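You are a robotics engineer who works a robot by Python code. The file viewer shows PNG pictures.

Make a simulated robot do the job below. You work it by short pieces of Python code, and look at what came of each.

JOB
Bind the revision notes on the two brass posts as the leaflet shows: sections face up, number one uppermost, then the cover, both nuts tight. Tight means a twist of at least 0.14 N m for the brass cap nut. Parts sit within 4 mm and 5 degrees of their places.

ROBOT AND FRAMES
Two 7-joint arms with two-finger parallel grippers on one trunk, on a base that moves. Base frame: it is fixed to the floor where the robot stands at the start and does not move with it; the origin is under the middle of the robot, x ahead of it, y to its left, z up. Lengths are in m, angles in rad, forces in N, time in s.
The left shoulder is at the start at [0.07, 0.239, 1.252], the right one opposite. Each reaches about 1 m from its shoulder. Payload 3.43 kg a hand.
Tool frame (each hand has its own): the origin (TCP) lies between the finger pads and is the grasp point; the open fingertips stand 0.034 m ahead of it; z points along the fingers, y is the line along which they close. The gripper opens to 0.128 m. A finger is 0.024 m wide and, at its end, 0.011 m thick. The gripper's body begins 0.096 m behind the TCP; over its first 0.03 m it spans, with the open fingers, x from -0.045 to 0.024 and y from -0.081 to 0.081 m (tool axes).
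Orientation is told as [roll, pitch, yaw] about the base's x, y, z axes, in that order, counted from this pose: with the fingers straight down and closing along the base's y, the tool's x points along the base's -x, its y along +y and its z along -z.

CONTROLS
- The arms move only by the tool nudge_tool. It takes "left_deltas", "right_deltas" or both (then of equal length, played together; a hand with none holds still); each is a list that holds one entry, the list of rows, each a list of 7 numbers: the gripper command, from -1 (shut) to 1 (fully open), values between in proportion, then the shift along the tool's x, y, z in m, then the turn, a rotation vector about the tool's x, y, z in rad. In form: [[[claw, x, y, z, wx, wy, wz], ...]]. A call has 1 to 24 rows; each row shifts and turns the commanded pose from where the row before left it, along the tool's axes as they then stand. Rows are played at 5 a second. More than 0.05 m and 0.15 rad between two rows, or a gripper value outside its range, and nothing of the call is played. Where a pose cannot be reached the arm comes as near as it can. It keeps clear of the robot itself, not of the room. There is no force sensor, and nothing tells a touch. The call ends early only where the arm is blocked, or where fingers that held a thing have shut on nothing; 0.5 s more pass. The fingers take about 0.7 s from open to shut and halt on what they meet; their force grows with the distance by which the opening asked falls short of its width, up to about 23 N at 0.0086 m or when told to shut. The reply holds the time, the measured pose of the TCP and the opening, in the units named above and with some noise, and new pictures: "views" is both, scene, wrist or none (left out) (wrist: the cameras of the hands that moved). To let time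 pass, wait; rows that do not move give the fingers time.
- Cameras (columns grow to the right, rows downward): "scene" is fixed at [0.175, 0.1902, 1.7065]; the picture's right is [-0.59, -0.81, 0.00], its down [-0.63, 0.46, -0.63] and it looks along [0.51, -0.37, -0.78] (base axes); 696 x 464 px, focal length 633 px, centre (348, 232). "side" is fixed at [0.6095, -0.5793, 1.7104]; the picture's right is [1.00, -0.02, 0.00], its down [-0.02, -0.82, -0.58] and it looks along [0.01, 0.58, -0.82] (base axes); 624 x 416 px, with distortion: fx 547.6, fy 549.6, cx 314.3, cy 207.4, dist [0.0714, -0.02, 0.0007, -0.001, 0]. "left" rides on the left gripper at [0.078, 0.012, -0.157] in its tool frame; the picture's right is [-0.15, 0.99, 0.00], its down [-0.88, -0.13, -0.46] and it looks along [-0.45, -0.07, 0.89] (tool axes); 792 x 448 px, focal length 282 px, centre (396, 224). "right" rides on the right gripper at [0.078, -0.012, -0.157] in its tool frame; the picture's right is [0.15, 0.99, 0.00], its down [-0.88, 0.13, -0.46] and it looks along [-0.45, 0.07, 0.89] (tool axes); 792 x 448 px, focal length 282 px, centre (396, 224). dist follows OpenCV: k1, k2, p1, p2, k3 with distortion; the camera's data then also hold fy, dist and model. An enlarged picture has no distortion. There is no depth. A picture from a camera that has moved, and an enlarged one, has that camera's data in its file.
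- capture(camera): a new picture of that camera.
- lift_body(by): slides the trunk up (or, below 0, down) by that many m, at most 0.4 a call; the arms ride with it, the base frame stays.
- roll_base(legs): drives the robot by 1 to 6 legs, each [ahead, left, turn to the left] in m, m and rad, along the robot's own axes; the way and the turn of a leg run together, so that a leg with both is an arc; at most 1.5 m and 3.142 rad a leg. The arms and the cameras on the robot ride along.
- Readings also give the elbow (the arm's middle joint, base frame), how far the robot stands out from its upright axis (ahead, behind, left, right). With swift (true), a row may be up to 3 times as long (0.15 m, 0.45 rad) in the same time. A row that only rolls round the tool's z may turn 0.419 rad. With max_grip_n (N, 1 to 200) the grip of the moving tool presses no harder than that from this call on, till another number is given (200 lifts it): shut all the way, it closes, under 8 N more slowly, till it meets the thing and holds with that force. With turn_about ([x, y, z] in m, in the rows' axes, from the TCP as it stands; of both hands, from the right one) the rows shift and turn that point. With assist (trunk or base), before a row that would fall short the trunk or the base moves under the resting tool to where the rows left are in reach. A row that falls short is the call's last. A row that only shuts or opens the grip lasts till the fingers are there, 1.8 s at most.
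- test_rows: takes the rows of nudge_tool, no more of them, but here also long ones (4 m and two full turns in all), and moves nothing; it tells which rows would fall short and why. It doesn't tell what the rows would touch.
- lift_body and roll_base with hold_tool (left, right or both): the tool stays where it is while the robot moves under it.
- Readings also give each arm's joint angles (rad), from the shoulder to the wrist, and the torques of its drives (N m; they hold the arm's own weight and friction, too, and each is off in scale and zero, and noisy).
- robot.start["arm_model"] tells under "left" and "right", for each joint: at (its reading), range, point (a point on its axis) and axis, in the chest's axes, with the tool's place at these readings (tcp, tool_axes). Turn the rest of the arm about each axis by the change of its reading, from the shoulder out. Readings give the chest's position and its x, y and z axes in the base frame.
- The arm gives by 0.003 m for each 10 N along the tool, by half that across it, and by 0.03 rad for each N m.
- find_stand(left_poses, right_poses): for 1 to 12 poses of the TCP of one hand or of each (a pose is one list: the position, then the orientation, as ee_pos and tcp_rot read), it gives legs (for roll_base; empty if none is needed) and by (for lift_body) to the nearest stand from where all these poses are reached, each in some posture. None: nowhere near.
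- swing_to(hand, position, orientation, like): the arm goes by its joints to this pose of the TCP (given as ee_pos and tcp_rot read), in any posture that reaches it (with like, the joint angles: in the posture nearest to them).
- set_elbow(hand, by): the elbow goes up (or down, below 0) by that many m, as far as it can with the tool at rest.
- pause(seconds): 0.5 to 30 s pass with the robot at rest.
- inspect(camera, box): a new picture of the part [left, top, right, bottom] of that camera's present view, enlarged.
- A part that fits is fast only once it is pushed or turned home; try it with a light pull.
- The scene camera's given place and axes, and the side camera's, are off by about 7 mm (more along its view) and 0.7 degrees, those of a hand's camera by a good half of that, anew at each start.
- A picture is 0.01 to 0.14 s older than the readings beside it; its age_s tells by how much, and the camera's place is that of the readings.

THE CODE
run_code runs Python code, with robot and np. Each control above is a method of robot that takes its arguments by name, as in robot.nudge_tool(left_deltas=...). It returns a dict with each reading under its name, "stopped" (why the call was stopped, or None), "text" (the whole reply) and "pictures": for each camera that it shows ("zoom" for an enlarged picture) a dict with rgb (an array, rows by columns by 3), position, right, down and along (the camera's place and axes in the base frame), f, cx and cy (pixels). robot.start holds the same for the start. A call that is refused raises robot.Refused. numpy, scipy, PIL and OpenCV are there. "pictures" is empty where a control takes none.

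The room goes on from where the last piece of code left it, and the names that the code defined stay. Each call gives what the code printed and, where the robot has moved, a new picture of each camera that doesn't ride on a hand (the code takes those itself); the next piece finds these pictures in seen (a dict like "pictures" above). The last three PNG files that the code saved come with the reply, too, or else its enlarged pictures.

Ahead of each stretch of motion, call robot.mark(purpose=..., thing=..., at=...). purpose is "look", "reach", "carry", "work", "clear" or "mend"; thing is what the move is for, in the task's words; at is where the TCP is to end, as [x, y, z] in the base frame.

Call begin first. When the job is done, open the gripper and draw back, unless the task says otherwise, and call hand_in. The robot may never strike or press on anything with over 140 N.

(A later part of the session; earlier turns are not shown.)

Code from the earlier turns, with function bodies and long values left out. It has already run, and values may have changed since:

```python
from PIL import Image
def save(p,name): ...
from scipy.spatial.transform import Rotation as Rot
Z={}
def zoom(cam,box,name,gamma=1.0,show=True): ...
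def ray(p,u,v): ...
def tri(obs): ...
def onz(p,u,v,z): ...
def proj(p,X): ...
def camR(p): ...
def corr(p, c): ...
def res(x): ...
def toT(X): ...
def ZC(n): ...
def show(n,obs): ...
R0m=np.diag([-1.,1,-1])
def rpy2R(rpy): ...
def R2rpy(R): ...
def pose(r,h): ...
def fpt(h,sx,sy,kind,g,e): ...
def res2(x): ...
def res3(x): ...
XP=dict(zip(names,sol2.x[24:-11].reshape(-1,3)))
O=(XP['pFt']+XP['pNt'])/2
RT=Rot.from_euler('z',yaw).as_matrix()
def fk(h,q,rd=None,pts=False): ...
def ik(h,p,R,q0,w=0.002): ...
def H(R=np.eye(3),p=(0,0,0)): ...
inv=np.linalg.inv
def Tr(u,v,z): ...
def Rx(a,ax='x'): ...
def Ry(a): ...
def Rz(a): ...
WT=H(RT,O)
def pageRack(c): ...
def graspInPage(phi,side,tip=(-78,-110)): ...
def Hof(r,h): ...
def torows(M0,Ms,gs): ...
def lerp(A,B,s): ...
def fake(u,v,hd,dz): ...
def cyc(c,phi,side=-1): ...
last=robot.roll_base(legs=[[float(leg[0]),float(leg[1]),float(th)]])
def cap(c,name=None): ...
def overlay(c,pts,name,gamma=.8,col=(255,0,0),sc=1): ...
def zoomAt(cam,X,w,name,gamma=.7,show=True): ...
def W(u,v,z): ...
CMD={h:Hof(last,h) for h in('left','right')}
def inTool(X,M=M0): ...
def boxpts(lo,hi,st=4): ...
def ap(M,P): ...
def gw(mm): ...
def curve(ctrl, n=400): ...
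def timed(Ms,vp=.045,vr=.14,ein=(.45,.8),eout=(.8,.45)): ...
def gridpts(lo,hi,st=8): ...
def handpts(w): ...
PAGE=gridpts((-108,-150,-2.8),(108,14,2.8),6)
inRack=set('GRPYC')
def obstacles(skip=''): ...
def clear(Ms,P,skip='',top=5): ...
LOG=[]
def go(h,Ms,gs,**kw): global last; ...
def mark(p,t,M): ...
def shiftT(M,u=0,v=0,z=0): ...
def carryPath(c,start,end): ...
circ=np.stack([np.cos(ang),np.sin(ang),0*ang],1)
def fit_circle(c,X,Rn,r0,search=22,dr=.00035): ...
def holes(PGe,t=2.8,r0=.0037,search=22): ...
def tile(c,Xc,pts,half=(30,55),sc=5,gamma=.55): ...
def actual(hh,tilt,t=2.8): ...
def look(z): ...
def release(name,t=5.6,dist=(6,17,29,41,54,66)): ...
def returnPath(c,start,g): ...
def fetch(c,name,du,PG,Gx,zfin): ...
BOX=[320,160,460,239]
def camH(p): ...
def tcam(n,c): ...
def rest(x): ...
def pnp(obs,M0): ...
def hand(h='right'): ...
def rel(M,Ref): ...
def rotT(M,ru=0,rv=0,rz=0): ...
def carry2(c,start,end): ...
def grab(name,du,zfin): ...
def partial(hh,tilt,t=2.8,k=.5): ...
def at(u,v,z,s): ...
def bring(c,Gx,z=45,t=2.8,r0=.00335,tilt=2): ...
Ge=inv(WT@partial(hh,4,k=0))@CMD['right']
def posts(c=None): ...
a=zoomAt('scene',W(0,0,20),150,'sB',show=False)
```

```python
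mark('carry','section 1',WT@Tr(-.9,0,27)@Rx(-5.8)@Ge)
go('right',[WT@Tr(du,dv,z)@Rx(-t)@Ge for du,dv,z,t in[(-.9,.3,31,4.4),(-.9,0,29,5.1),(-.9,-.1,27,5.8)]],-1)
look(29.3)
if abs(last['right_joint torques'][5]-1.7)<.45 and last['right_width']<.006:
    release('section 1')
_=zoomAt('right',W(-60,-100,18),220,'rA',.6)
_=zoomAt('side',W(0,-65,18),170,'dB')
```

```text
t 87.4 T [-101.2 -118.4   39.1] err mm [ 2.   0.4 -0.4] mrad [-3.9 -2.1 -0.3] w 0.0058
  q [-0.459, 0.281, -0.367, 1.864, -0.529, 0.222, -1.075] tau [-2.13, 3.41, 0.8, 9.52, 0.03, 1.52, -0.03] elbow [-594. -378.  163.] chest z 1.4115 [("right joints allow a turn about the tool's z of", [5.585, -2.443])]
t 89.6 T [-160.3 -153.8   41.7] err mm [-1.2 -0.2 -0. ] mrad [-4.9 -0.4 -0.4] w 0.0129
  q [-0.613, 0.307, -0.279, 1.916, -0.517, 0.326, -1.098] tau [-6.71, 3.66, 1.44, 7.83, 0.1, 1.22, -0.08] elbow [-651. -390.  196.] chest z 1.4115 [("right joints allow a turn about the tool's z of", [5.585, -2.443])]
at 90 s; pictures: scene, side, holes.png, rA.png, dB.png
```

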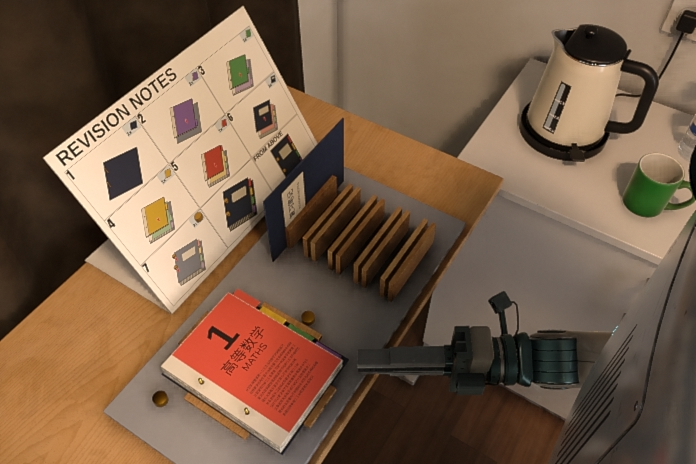

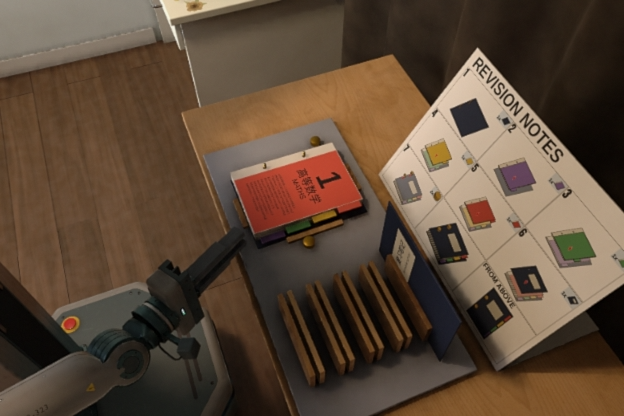

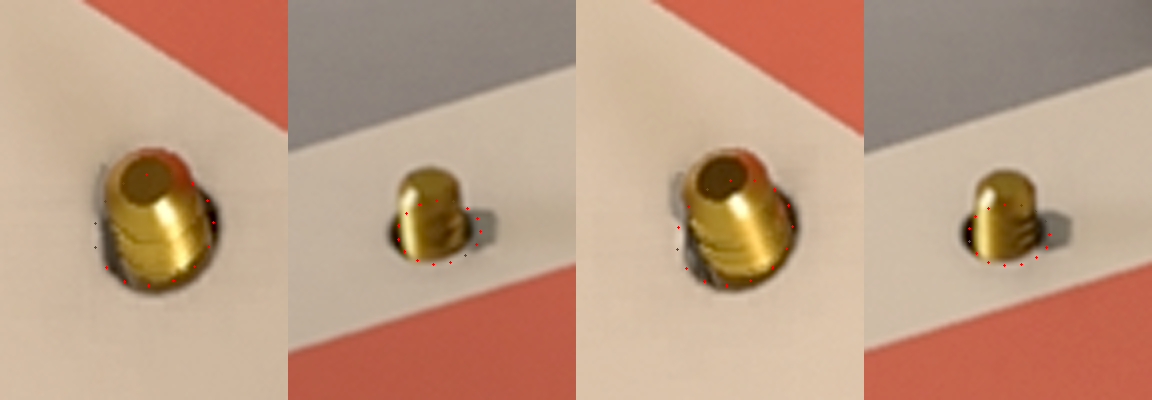

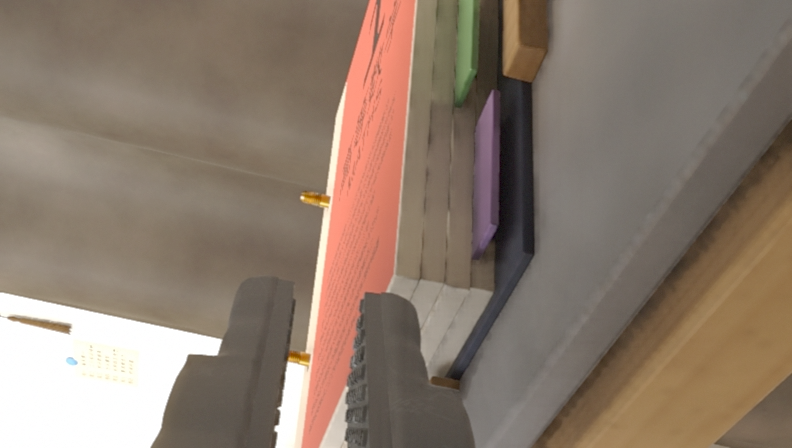

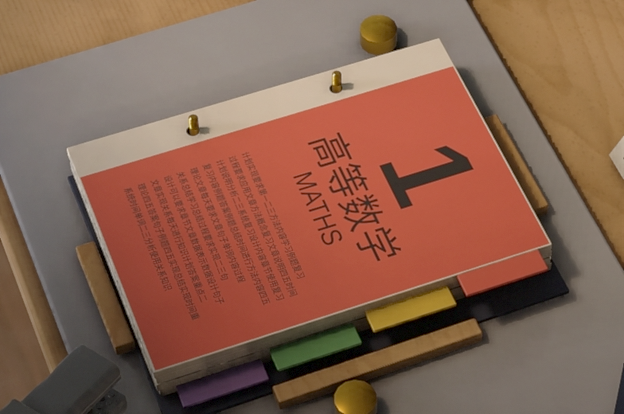

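```python
GxR=Tr(-.5,.3,0)@Ge
pp=posts()
a=zoomAt('scene',W(0,-65,23),240,'sB',show=False)
GC=graspInPage(32,-1,(-74,-107))
g=shiftT(pageRack('C')@GC,0,-.3,-.8);s0=CMD['right']
cv_=curve([s0,at(-170,-185,85,.05),at(-130,-340,190,.55),at(60,-495,205,.97),g@Tr(0,0,-100),g@Tr(0,0,-45),g]);rp=timed(cv_,eout=(.75,.55,.35,.15))
cl=clear(cv_[20::6],handpts(23),top=6);print(len(rp),cl);print([toT(M[:3,3]).round() for M in rp[-8:]])
t=robot.test_rows(right_deltas=[torows(CMD['right'],rp[:24],[0]*30)])['text'];print(t)
assert 'every row' in t and dict(cl)['sheetC'][0]>7
mark('reach','cover',g)
go('right',rp,[gw(x) for x in np.interp(np.arange(len(rp)),[2,5],[13,23])])
zoom('right',BOX,'rA',.5);rel(hand(),CMD['right'])
```

```text
post [-40.34  -0.68  35.8 ] 3.28 4.86
post [39.84 -0.52 35.8 ] 2.91 5.77
20 [('sheetC', (8.5, 63)), ('kettle', (22.3, 24)), ('mat', (41.6, 0)), ('table', (45.5, 0)), ('back', (47.6, 0)), ('wallG', (58.9, 7))]
[array([  -1., -445.,  200.]), array([  31., -472.,  201.]), array([  65., -501.,  200.]), array([  92., -513.,  179.]), array([  92., -484.,  160.]), array([  92., -464.,  147.]), array([  92., -450.,  139.]), array([  92., -444.,  135.])]
every row is in reach
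t 94.9 T [  92.4 -444.3  138.2] err mm [0.4 0.3 2.9] mrad [-2.3  0.5  5.1] w 0.0229
  q [0.635, 0.819, -0.503, 0.984, -1.21, 1.628, -1.74] tau [17.67, 15.77, 7.15, 4.11, 0.82, 0.35, 0.09] elbow [-241. -571.  324.] chest z 1.4131 [("right joints allow a turn about the tool's z of", [4.887, -1.222])]
[  92.3 -445.   135.7] d [ 0.3 -0.5  0.4] [-4.3  2.4  5.5]
at 95 s; pictures: scene, side, rA.png
```

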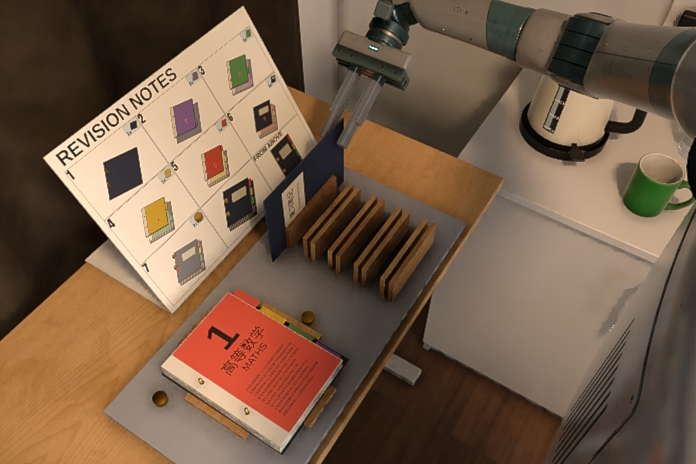

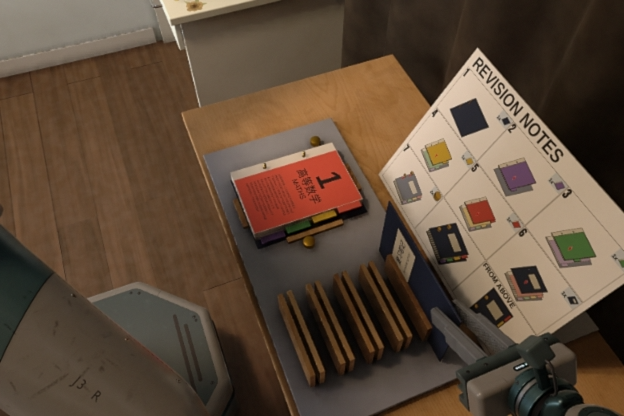

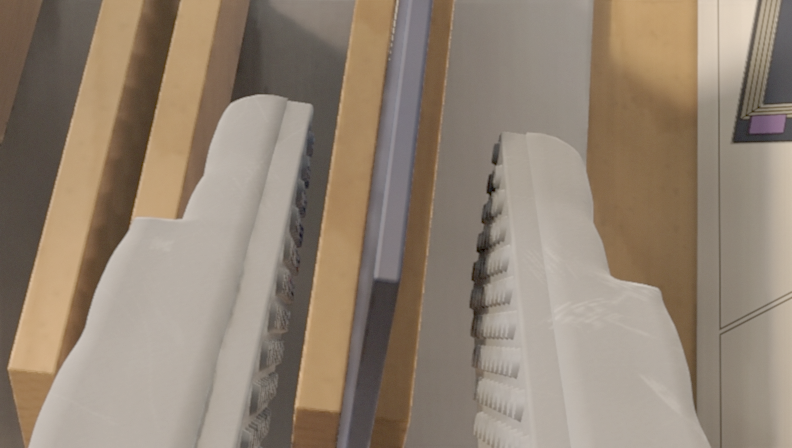

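```python
t0=last['right_joint torques'][5]
g1=rotT(shiftT(CMD['right'],-.9),0,-3,-6)
go('right',[g1,g1],[gw(15),-1]);zoom('right',BOX,'g0',.8,False)
if abs(last['right_joint torques'][5]-t0)<.35:
    mark('carry','cover',WT@Tr(0,0,28)@Rx(-7)@GC)
    go('right',[shiftT(g1,-.2,0,z) for z in(2.5,7,14,23,34,46,58)],-1)
zoom('right',BOX,'g1',.8,False)
Image.fromarray((255*(np.concatenate([Z[n]['rgb'][:,200:600] for n in('g0','g1')],1)/255.)**.5).astype(np.uint8)).save('grip.png')
```

```text
t 95.7 T [  92.  -444.   136.9] err mm [0.9 0.6 1.6] mrad [-0.3 -1.8  3.7] w 0.0024
  q [0.625, 0.824, -0.497, 0.998, -1.203, 1.618, -1.737] tau [17.3, 17.17, 7.28, 4.57, 1.15, 0.31, 0.13] elbow [-244. -572.  322.] chest z 1.4131 [("right joints allow a turn about the tool's z of", [4.887, -1.222])]
t 97.6 T [  91.5 -444.9  194.7] err mm [ 0.6 -0.3  1.4] mrad [-0.3 -3.4  1.1] w 0.0024
  q [0.641, 0.885, -0.475, 1.126, -1.161, 1.628, -1.613] tau [17.67, 17.22, 8.69, 4.67, 1.24, 0.26, 0.06] elbow [-249. -591.  340.] chest z 1.4131 [("right joints allow a turn about the tool's z of", [4.712, -1.396])]
at 98 s; pictures: scene, side, grip.png
```

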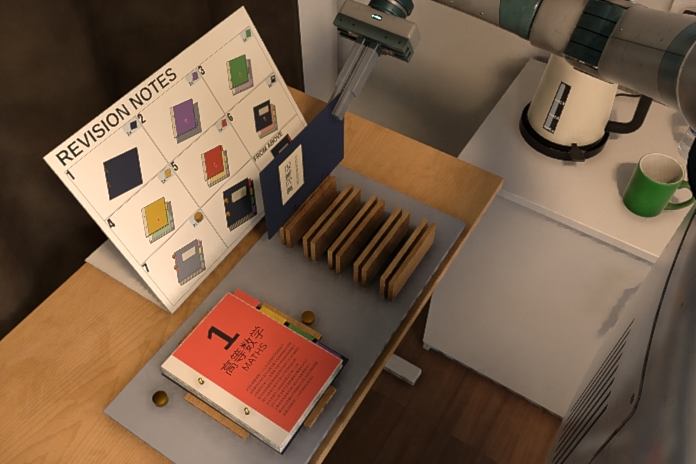

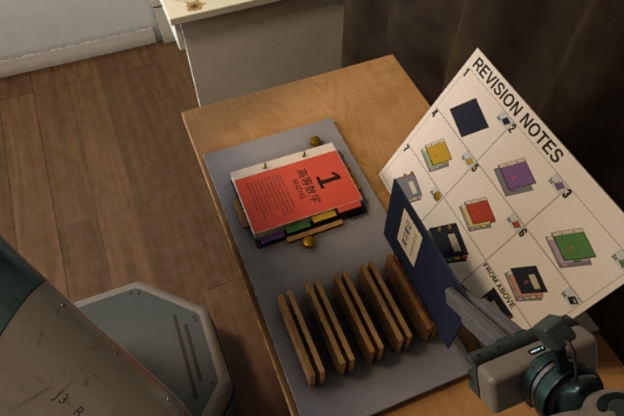

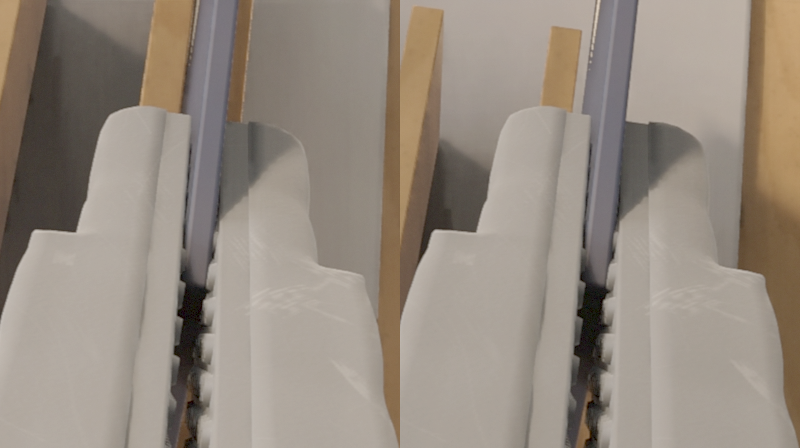

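```python
GxC=Tr(-1.2,1.2,0)@GC
PG=Tr(-.5,-.5,43)@Rx(-6);start=CMD['right'];end=WT@PG@GxC;e=toT(end[:3,3])
def at2(u,v,z,s): return H(lerp(start,end,s)[:3,:3],W(u,v,z))
cp=timed(curve([start,at2(85,-430,235,0.02),at2(0,-340,250,.3),at2(-85,-210,205,.7),at2(e[0],e[1]-5,125,.97),end]),ein=(.45,.85),eout=(.8,.45,.18),vp=.049,vr=.148)
a,b=clear([M@inv(GC) for M in cp],PAGE,'',6),clear(cp,handpts(6),'',3);print(len(cp),a,b)
assert all(v[0]>15 for k,v in a if not k.startswith('post')) and b[0][1][0]>12
go('right',cp,-1);inRack.discard('C')
hh=holes(PG,t=1.2,r0=.00335,search=18)
```

```text
17 [('sheetC', (0.0, 0)), ('postN', (3.9, 16)), ('postF', (3.9, 16)), ('wallC', (25.5, 0)), ('wallY', (36.0, 0)), ('back', (38.6, 16))] [('table', (24.2, 16)), ('sheetC', (25.0, 0)), ('mat', (31.7, 16))]
Traceback (most recent call last):
  File "code69", line 7, in <module>
    assert all(v[0]>15 for k,v in a if not k.startswith('post')) and b[0][1][0]>12
           ^^^^^^^^^^^^^^^^^^^^^^^^^^^^^^^^^^^^^^^^^^^^^^^^^^^^^^^^^^^^^^^^^^^^^^^
AssertionError
at 98 s; pictures: none, as the robot has not moved
```

```python
inRack.discard('C')
go('right',cp,-1)
hh=holes(PG,t=1.2,r0=.00335,search=18)
```

```text
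t 102.2 T [-104.2 -122.3   56.2] err mm [0.3 1.3 0.2] mrad [-3.7 -2.1  0.7] w 0.0024
  q [-0.487, 0.258, -0.319, 1.922, -0.827, 0.22, -0.789] tau [-3.21, 3.43, 1.68, 8.44, 0.21, 1.24, 0.02] elbow [-610. -367.  167.] chest z 1.4126 [("right joints allow a turn about the tool's z of", [5.76, -2.618])]
hole [-40.49  -0.52  44.04] [0.0001, 0.0001] dia [np.float64(6.79), np.float64(6.94)]
hole [39.73 -0.28 43.86] [0.0001, 0.0001] dia [np.float64(5.69), np.float64(6.86)]
mid [-0.38 -0.4  43.95] yaw deg 0.17 pitch -0.12 len 80.22
at 102 s; pictures: scene, side, holes.png
```

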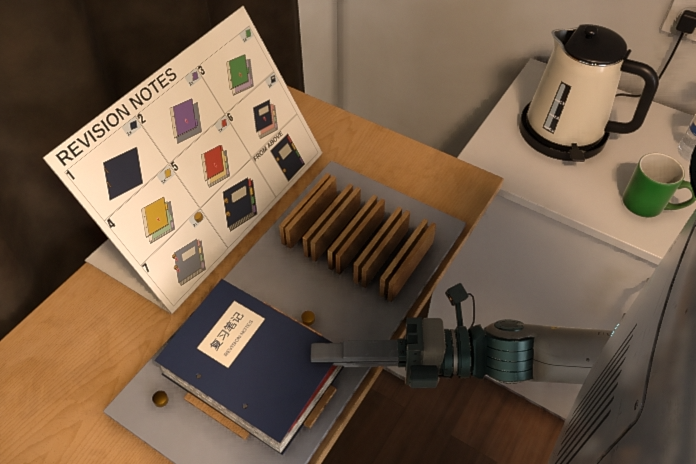

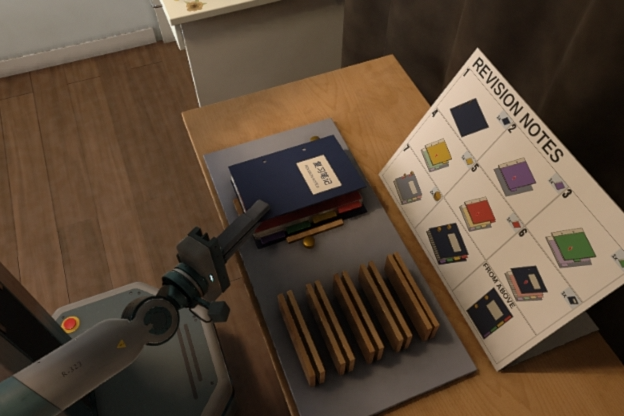

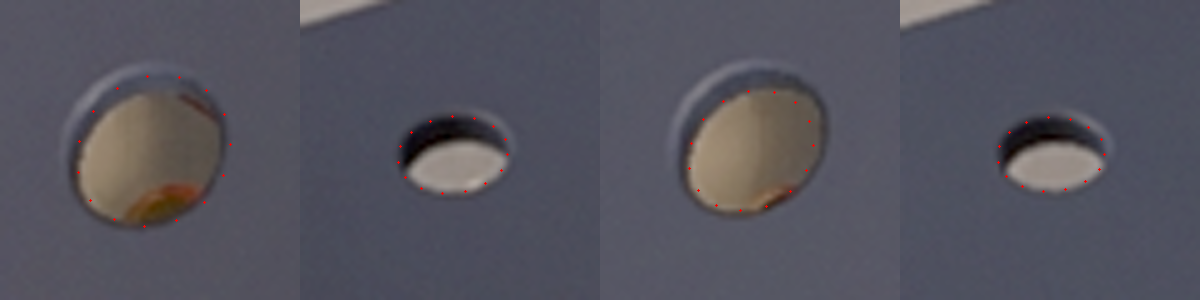

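```python
M=CMD['right']
go('right',[shiftT(M,0,0,z) for z in(-4,-8.5,-11.3)],-1)
hh=holes(Tr(-.5,-.5,31.7)@Rx(-6),t=1.2,r0=.00335,search=8);pp=posts()
```

```text
t 103.7 T [-103.6 -123.2   45.3] err mm [1.  0.4 0.6] mrad [ 0.1 -4.4  4.1] w 0.0024
  q [-0.485, 0.237, -0.297, 1.881, -0.82, 0.267, -0.806] tau [-4.25, 4.05, 3.16, 7.68, 0.31, 0.47, -0.12] elbow [-608. -360.  164.] chest z 1.4126 [("right joints allow a turn about the tool's z of", [5.585, -2.618])]
hole [-40.02  -1.06  34.1 ] [0.0, 0.0] dia [np.float64(6.91), np.float64(6.58)]
hole [40.05 -0.88 34.44] [0.0, 0.0] dia [np.float64(6.74), np.float64(6.49)]
mid [ 0.01 -0.97 34.27] yaw deg 0.13 pitch 0.25 len 80.07
post [-40.3   -0.38  35.8 ] 2.81 3.95
post [37.6   0.82 35.8 ] 2.4 7.46
at 104 s; pictures: scene, side, holes.png
```

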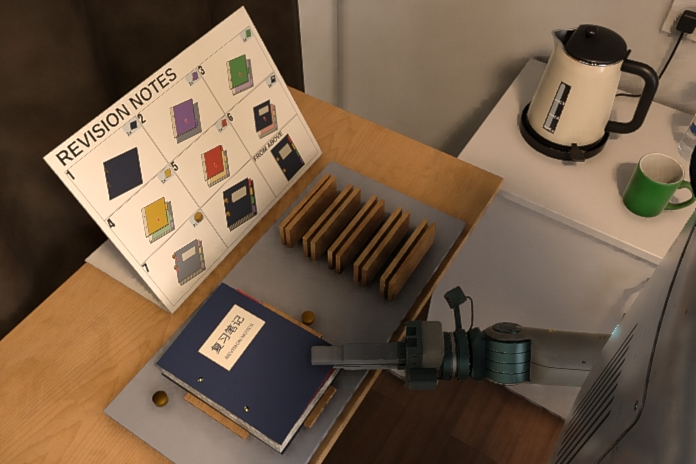

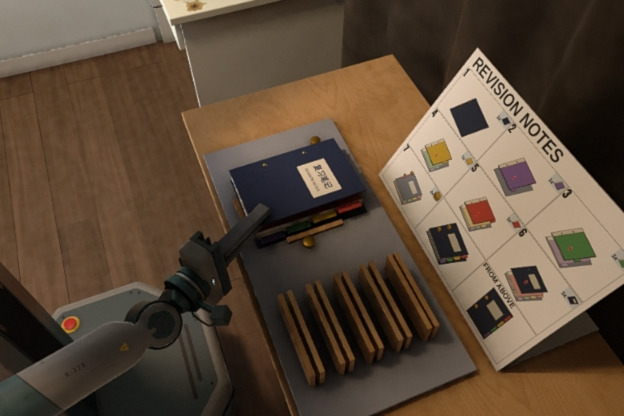

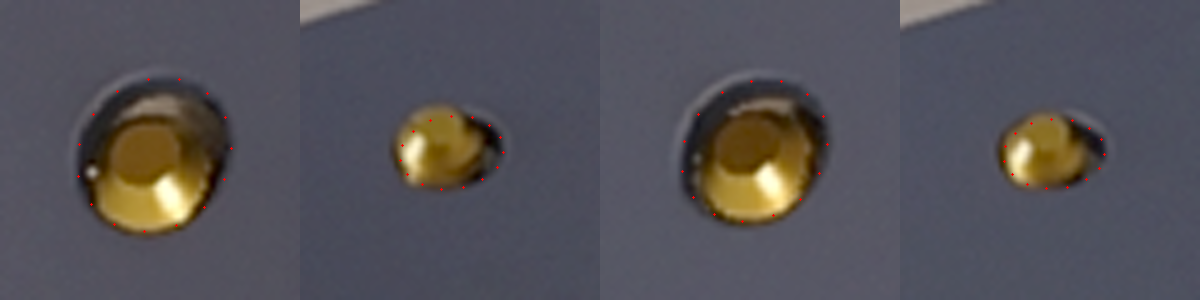

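```python
M=CMD['right']
go('right',[shiftT(M,-.4,.4,1.2),shiftT(M,-.7,.7,1.2)],-1)
hh=holes(Tr(-.5,-.5,32.5)@Rx(-6),t=1.2,r0=.00335,search=6)
```

```text
t 104.3 T [-104.  -123.1   45.4] err mm [ 1.3 -0.1 -0.5] mrad [-0.4 -3.6  2. ] w 0.0024
  q [-0.485, 0.237, -0.297, 1.883, -0.822, 0.264, -0.806] tau [-4.28, 2.43, 2.52, 8.87, 0.06, 0.72, -0.12] elbow [-612. -358.  165.] chest z 1.4126 [("right joints allow a turn about the tool's z of", [5.585, -2.618])]
hole [-40.16  -1.18  34.15] [0.0, 0.0] dia [np.float64(6.77), np.float64(6.55)]
hole [39.91 -1.17 34.32] [0.0, 0.0] dia [np.float64(6.77), np.float64(6.41)]
mid [-0.13 -1.18 34.23] yaw deg 0.01 pitch 0.12 len 80.07
at 104 s; pictures: scene, side, holes.png
```

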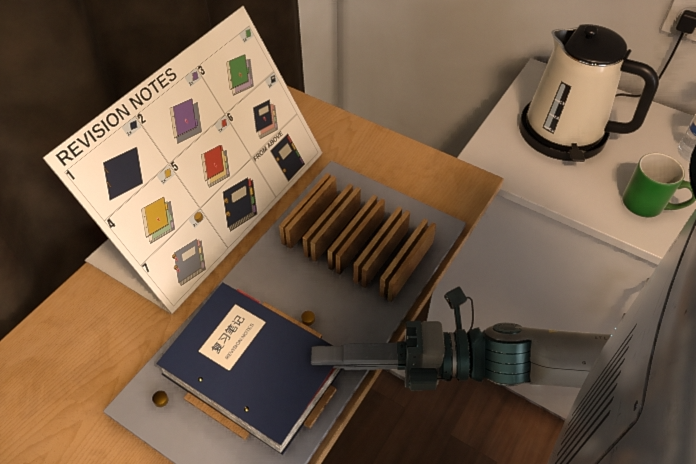

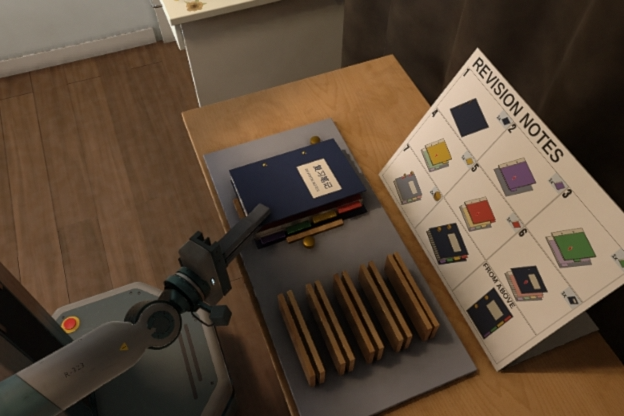

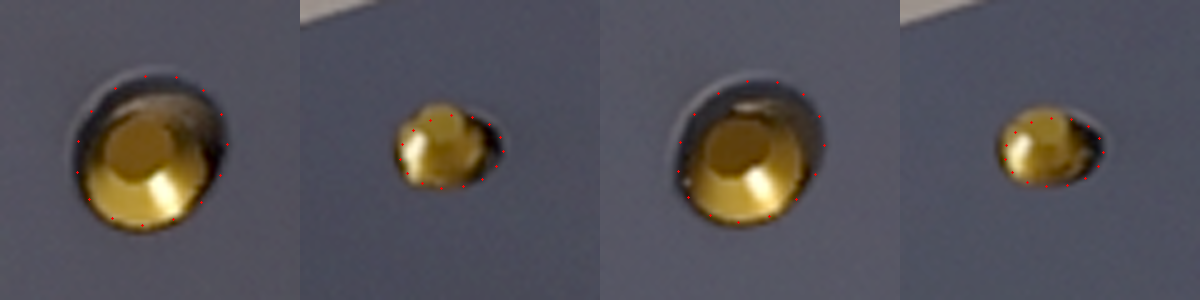

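```python
M=CMD['right']
go('right',[shiftT(M,-.3,.6,.6),shiftT(M,-.4,1.1,.6)],-1)
hh=holes(Tr(-.5,-.5,32.5)@Rx(-6),t=1.2,r0=.00335,search=6)
```

```text
t 105.4 T [-105.1 -122.8   45.9] err mm [ 0.5 -1.  -0.6] mrad [-3.4 -0.7 -0.4] w 0.0024
  q [-0.489, 0.237, -0.302, 1.89, -0.826, 0.255, -0.806] tau [-4.0, 2.11, 1.56, 8.93, 0.15, 1.2, -0.03] elbow [-610. -358.  162.] chest z 1.4126 [("right joints allow a turn about the tool's z of", [5.76, -2.618])]
hole [-41.25  -0.66  34.64] [0.0, 0.0] dia [np.float64(6.93), np.float64(7.03)]
hole [38.77 -0.87 34.77] [0.0, 0.0] dia [np.float64(6.87), np.float64(7.11)]
mid [-1.24 -0.76 34.7 ] yaw deg -0.15 pitch 0.09 len 80.01
at 105 s; pictures: scene, side, holes.png
```

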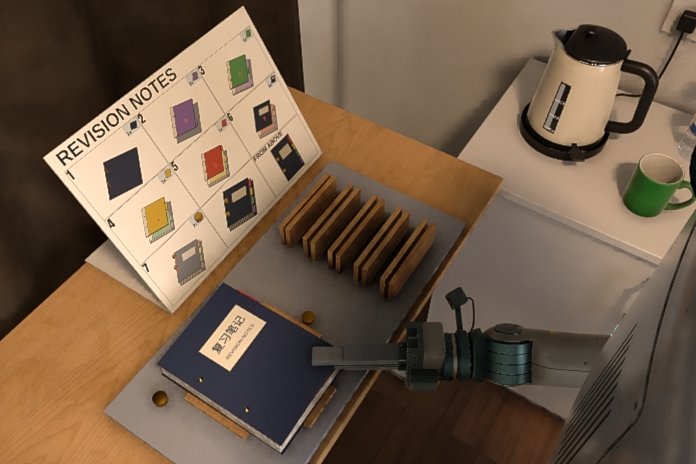

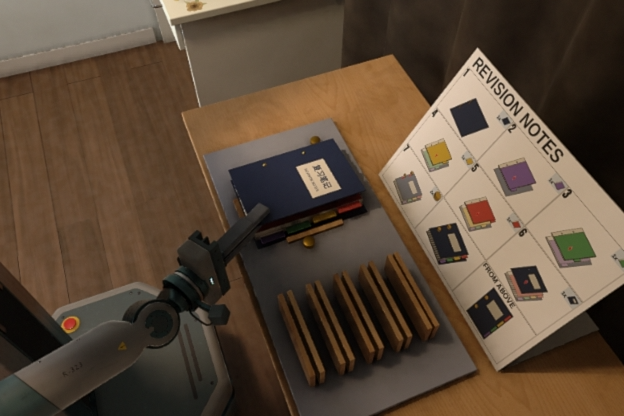

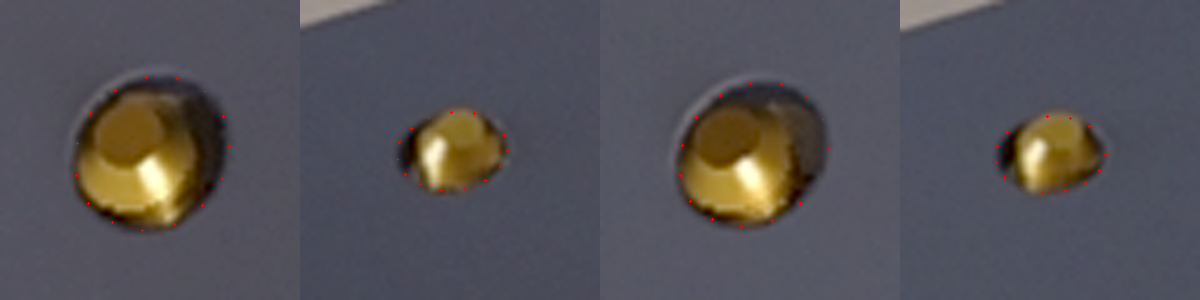

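```python
M=CMD['right']
go('right',[shiftT(M,.5,.4,-.4),shiftT(M,.55,.5,-1.5),shiftT(M,.55,.5,-3)],-1)
hh=holes(Tr(-.5,-.5,31.5)@Rx(-6),t=1.2,r0=.00335,search=8)
```

```text
t 106.6 T [-105.9 -122.4   43.5] err mm [-0.8 -1.1  0. ] mrad [-3.1 -3.  -0.2] w 0.0024
  q [-0.487, 0.227, -0.297, 1.878, -0.826, 0.265, -0.813] tau [-2.86, 2.51, 0.2, 8.67, 0.2, 1.15, 0.01] elbow [-608. -353.  165.] chest z 1.4126 [("right joints allow a turn about the tool's z of", [5.585, -2.618])]
hole [-40.29   0.43  30.94] [0.0004, 0.0004] dia [np.float64(3.73), np.float64(6.66)]
hole [39.01 -0.43 33.47] [0.0004, 0.0004] dia [np.float64(6.45), np.float64(6.99)]
mid [-0.64 -0.   32.2 ] yaw deg -0.62 pitch 1.83 len 79.34
at 107 s; pictures: scene, side, holes.png
```

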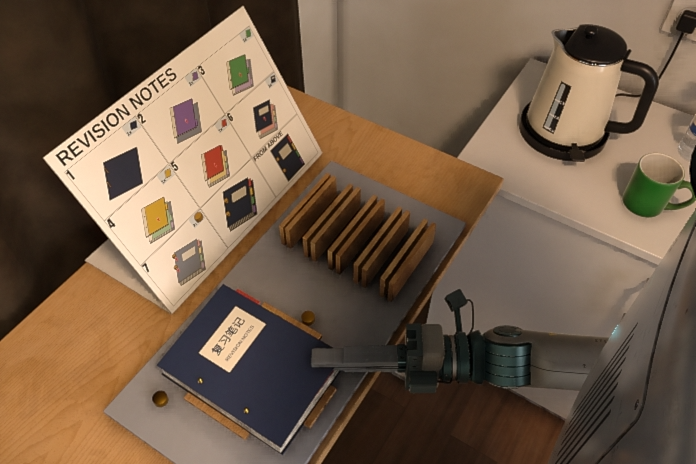

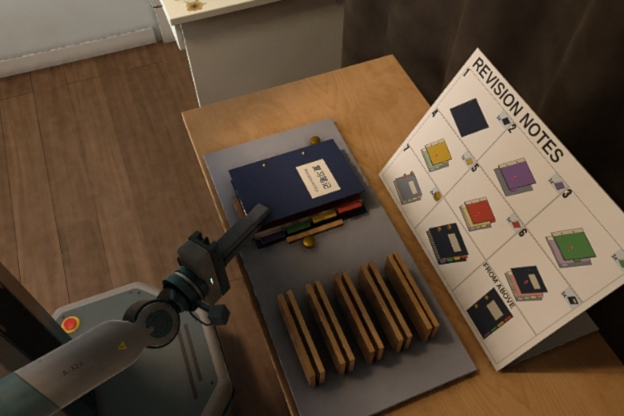

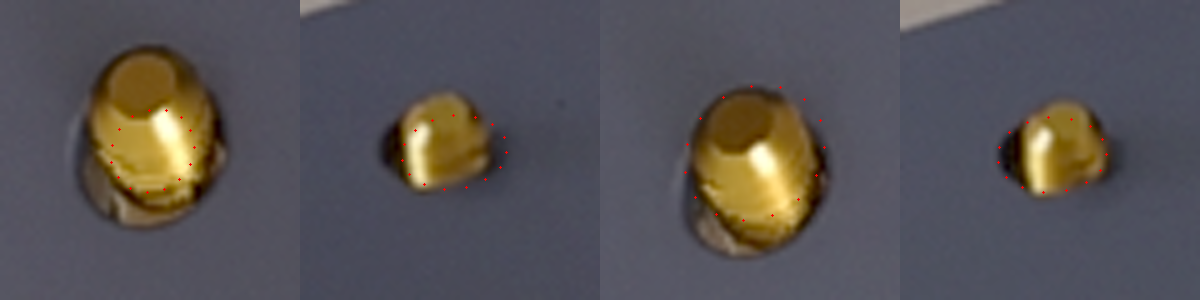

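```python
Ge=inv(WT@Tr(-.9,-.2,30.5)@Rx(-6))@CMD['right']
go('right',[WT@Tr(-.5,-.45,z)@Rx(-t)@Ge for z,t in[(28.8,6.4),(27.2,6.9)]],-1)
look(28.4)
if abs(last['right_joint torques'][5]-1.2)<.45:
    release('cover',t=2.4)
_=zoomAt('right',W(-60,-100,22),220,'rA',.6)
_=zoomAt('side',W(0,-65,22),170,'dB',.6)
```

```text
t 107.4 T [-104.7 -121.4   41. ] err mm [-0.  -0.  -1.1] mrad [ 2.4  0.  -5. ] w 0.0024
  q [-0.489, 0.229, -0.302, 1.881, -0.833, 0.251, -0.817] tau [-4.19, 2.33, 0.77, 7.71, -0.01, 1.17, 0.02] elbow [-608. -352.  164.] chest z 1.4126 [("right joints allow a turn about the tool's z of", [5.76, -2.618])]
t 109.3 T [-160.5 -155.8   45.7] err mm [ 0.3  0.4 -0.2] mrad [-7.4 -5.   4.9] w 0.0136
  q [-0.634, 0.244, -0.202, 1.936, -0.798, 0.365, -0.859] tau [-6.72, 3.07, 1.54, 8.26, 0.3, 1.06, -0.03] elbow [-662. -365.  192.] chest z 1.4126 [("right joints allow a turn about the tool's z of", [5.585, -2.443])]
at 109 s; pictures: scene, side, holes.png, rA.png, dB.png
```

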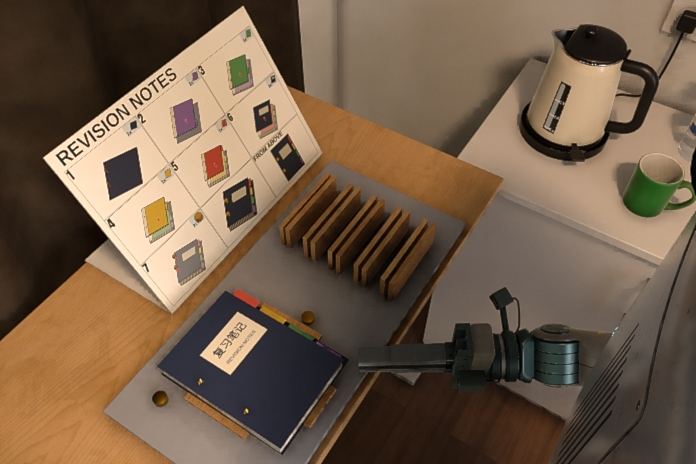

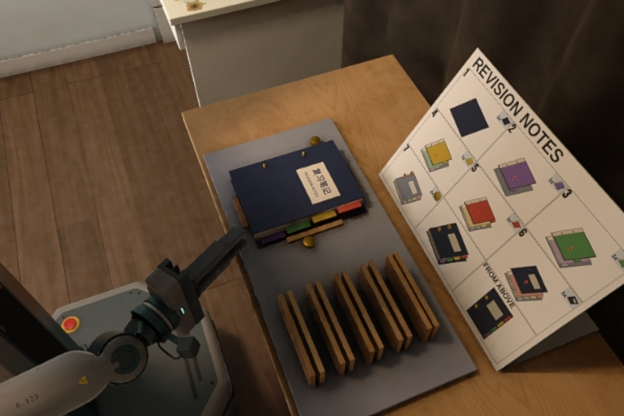

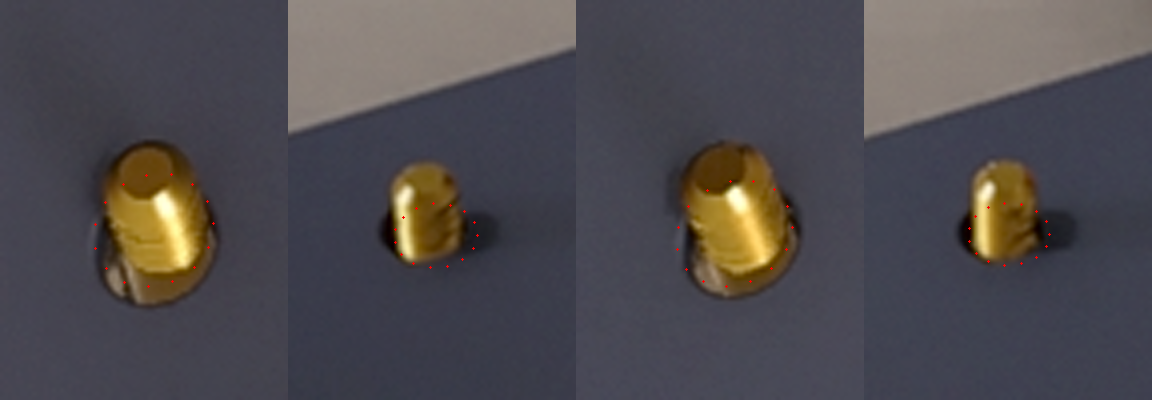

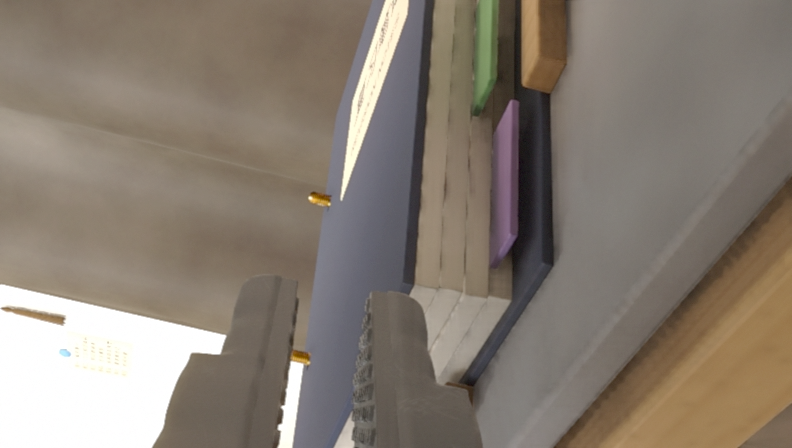

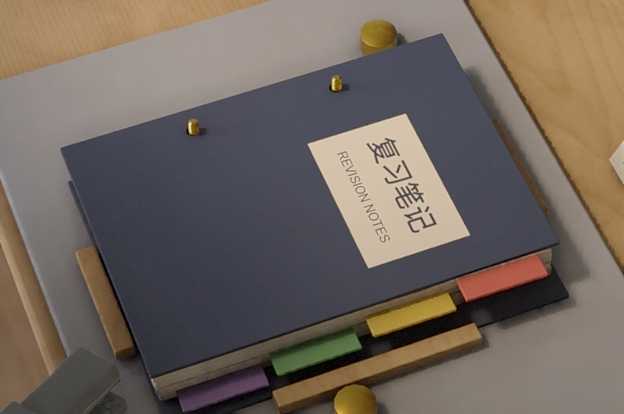

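```python
ts=[];rows=[]
for cam,w in(('scene',116),('side',104)):
    ts=[]
    for u,v in[(108,14.6),(108,-136.6),(-108,-136.6),(-108,14.6)]:
        c=zoomAt(cam,W(u,v,26),w,'tmp',show=False);ts.append(tile(c,W(u,v,20),[W(u,v,26)],(36,45),4,.5))
    rows.append(np.concatenate(ts,1))
Image.fromarray(np.concatenate(rows,0)).save('corners.png')
def nutpts(n,R=11,h=12,top=15): return np.concatenate([W(*n)+[0,0,z/1000]+r*circ[::3]/1000 for z,r in[(0,R),(h,R),(top,0)]])
N1=np.array([81.3,43.8,-3.2]);N2=np.array([3,-176.5,-3.2])
for k,n in(('1',N1),('2',N2)):
    zoomAt('scene',W(*n),116,'sN'+k,show=False);zoomAt('side',W(*n),104,'dN'+k,show=False)
zoomAt('right',W(*N2),132,'rN2',show=False)
def shownuts(**kw):
    Image.fromarray(np.concatenate([np.concatenate([tile(ZC(c),W(*n)+[0,0,.007],nutpts(n,**kw),(66,66),3,.6) for c in cs],1) for n,cs in((N1,('sN1','d_posts','l_posts')),(N2,('sN2','dN2','rN2')))],0)).save('nuts.png')
shownuts()
```

```text
at 109 s; pictures: corners.png, nuts.png
```

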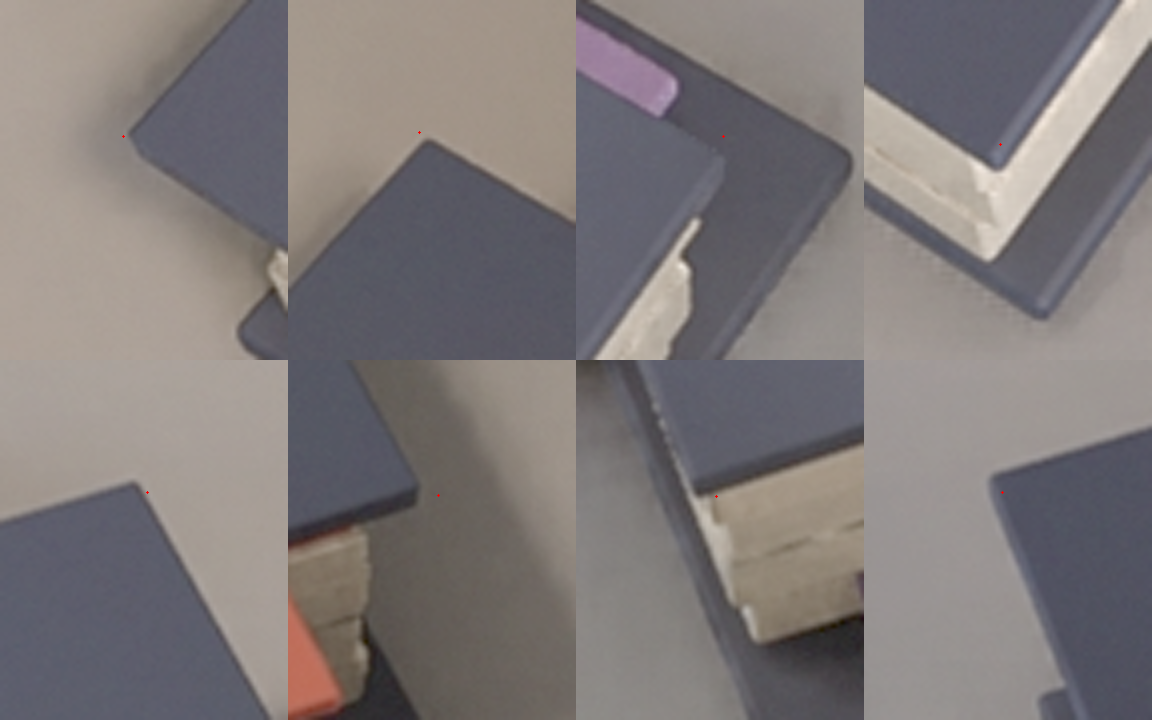

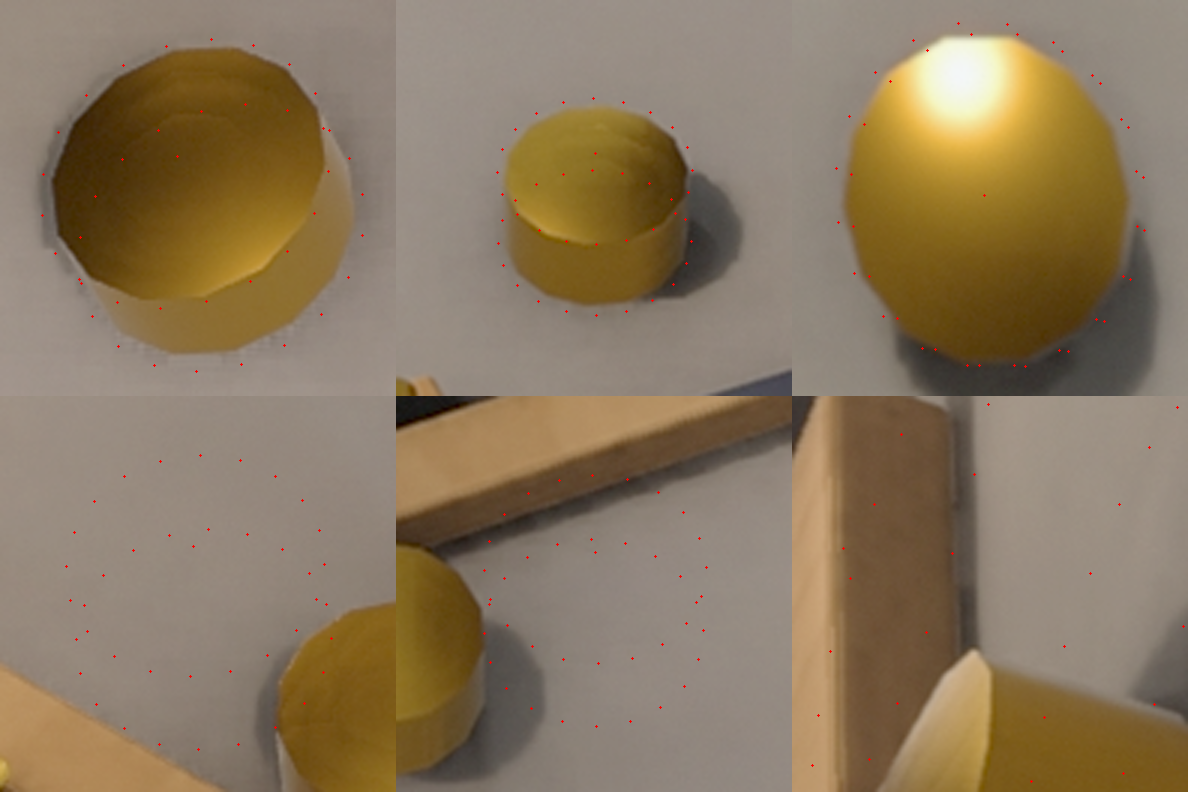

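```python
N1=np.array([81.4,43.6,-2.7]);N2=np.array([-17.7,-176.0,-2.7])
for k,n in(('1',N1),('2',N2)):
    zoomAt('scene',W(*n),116,'sN'+k,show=False);zoomAt('side',W(*n),104,'dN'+k,show=False)
zoomAt('right',W(*N2),500,'rN2',show=False)
shownuts(R=10.4,h=11,top=13.5)
def down(u,v,ztip,a):  # a: yaw of the tool against the table frame, 0 = fingers closing along v, camera toward the robot
    return WT@Tr(u,v,ztip+34.3)@Rz(a)@H(R0m)
q=np.array(last['right_joint angles'])
for a0 in(-90,90):
    q=np.array(last['right_joint angles']);A=CMD['right']
    seq=[down(-18,-176,70,a0),down(-18,-176,0,a0),down(-40,0,40,a0)]
    for B in seq:
        for s_ in np.linspace(.1,1,10): M=lerp(A,B,s_);q,e=ik('right',M[:3,3],M[:3,:3],q)
        A=B;print(a0,q.round(2),round(e,4),toT(fk('right',q,pts=True)[2][3]).round())
    print(robot.test_rows(right_deltas=[torows(CMD['right'],seq,[0]*9)])['text'],np.degrees(Rot.from_matrix(CMD['right'][:3,:3].T@seq[0][:3,:3]).magnitude()))
print(toT(last['left_ee_pos']),last['left_joint angles'],[toT(x).round() for x in fk('left',last['left_joint angles'],pts=True)[2]])
```

```text
-90 [ 0.82  0.59 -1.17  1.98 -2.16  1.74 -0.36] 0.0 [-163. -480.  303.]
-90 [ 0.74  0.57 -1.22  1.86 -2.26  1.61 -0.43] 0.0 [-180. -472.  279.]
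-90 [ 0.8   0.2  -1.27  1.77 -2.3   1.79 -0.2 ] 0.0 [-130. -322.  260.]
every row is in reach 152.7630710283479
90 [ 0.56  0.44 -0.8   1.98  0.77 -1.99 -0.58] 0.0 [-212. -428.  226.]
90 [ 0.5   0.44 -0.85  1.86  0.68 -1.82 -0.65] 0.0 [-235. -428.  210.]
90 [ 0.58  0.09 -0.98  1.77  0.57 -1.99 -0.44] 0.0 [-193. -281.  200.]
every row is in reach 92.70626078838683
[209.9 159.9 427. ] [1.592, 0.456, -1.269, 1.269, 1.492, -1.873, 0.803] [array([-441.,  137.,  549.]), array([-440.,  213.,  549.]), array([-325.,  269.,  551.]), array([-42., 372., 567.]), array([ 53., 319., 597.]), array([204., 161., 666.]), array([204., 161., 611.])]
at 109 s; pictures: scene, side, nuts.png
```

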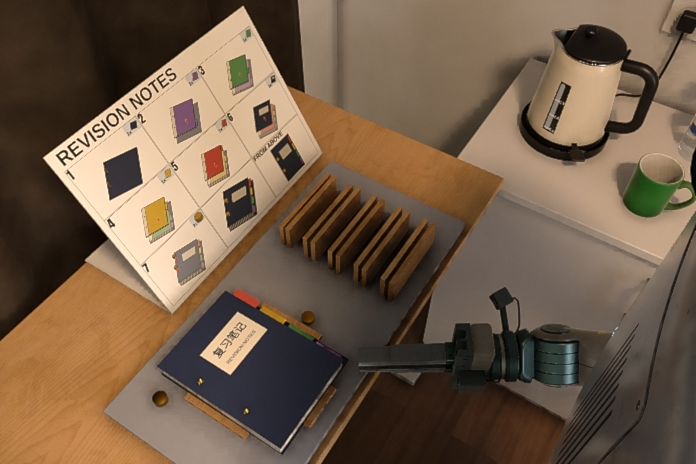

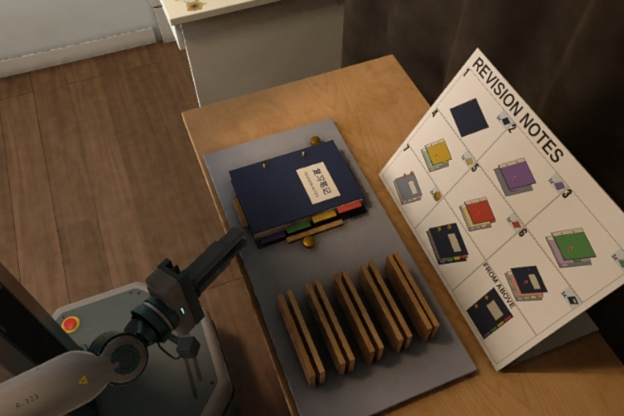

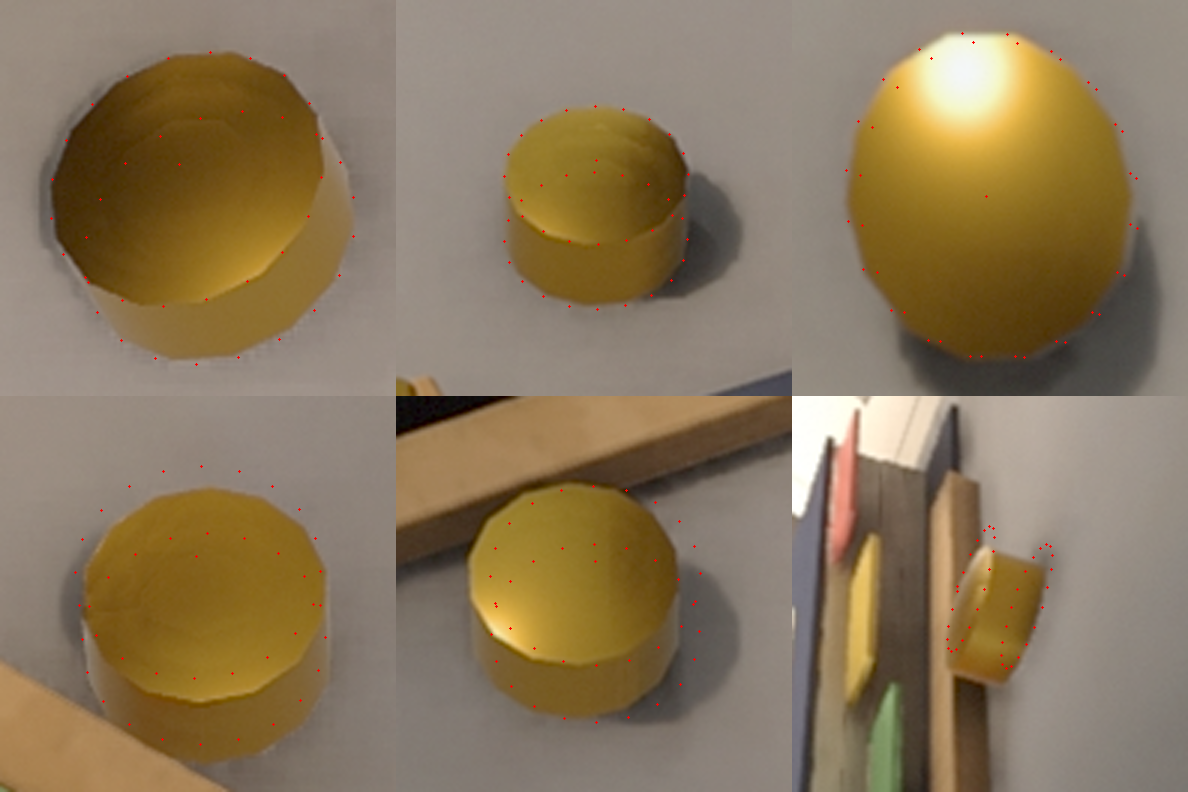

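```python
N2=np.array([-19.5,-174.8,-2.7])
lp=np.array([r['left_ee_pos'] for _,_,r in LOG]);lr=np.array([r['left_tcp_rot'] for _,_,r in LOG]);print(lp.mean(0),lp.std(0),lr.mean(0),lr.std(0))
CMD['left']=H(rpy2R(lr.mean(0)),lp.mean(0))
q=np.array(last['left_joint angles']);A=CMD['left']
seq=[down(81,44,25,90),down(81,44,0,90),down(40,0,45,100),down(40,0,30,100),down(40,0,30,0),down(40,0,30,-100),down(40,0,30,-200),down(-19,-175,60,-90),down(-19,-175,0,-90),down(-30,-80,60,0),down(-40,0,45,100)]
for B in seq:
    for s_ in np.linspace(.2,1,5): M=lerp(A,B,s_);q,e=ik('left',M[:3,3],M[:3,:3],q)
    A=B;print(q.round(2),round(e,4),toT(fk('left',q,pts=True)[2][3]).round())
print(robot.test_rows(left_deltas=[torows(CMD['left'],seq[:9],[0]*19)])['text'])
```

```text
[0.7035 0.3296 1.2908] [0.0005 0.0009 0.0005] [0.0006 0.003  0.365 ] [0.0008 0.     0.    ]
[ 0.97  0.36 -1.33  1.52  1.01 -1.55  2.67] 0.0 [-96. 331. 321.]
[ 0.94  0.35 -1.34  1.47  0.99 -1.5   2.65] 0.0 [-101.  326.  311.]
[ 0.94  0.3  -1.31  1.63  0.97 -1.65  2.98] 0.0 [-97. 309. 309.]
[ 0.92  0.3  -1.31  1.61  0.95 -1.62  2.96] 0.0 [-102.  307.  302.]
[ 1.11  0.32 -1.59  1.61  1.12 -1.43  1.33] 0.0 [-67. 315. 362.]
[ 1.26  0.3  -1.81  1.61  1.24 -1.26 -0.34] 0.0 [-44. 308. 412.]
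[ 1.37  0.26 -1.98  1.61  1.34 -1.13 -2.05] 0.0 [-30. 294. 452.]
[ 1.23 -0.06 -1.75  1.48  1.24 -1.39  0.03] 0.0 [-41. 155. 401.]
[ 1.15 -0.08 -1.8   1.37  1.18 -1.31 -0.02] 0.0 [-56. 146. 368.]
[ 1.06  0.18 -1.54  1.73  1.06 -1.59  1.54] 0.0 [-68. 256. 340.]
[ 0.67  0.28 -1.08  1.88  0.75 -1.9   2.98] 0.0 [-168.  301.  228.]
every row is in reach
at 109 s; pictures: scene, side
```

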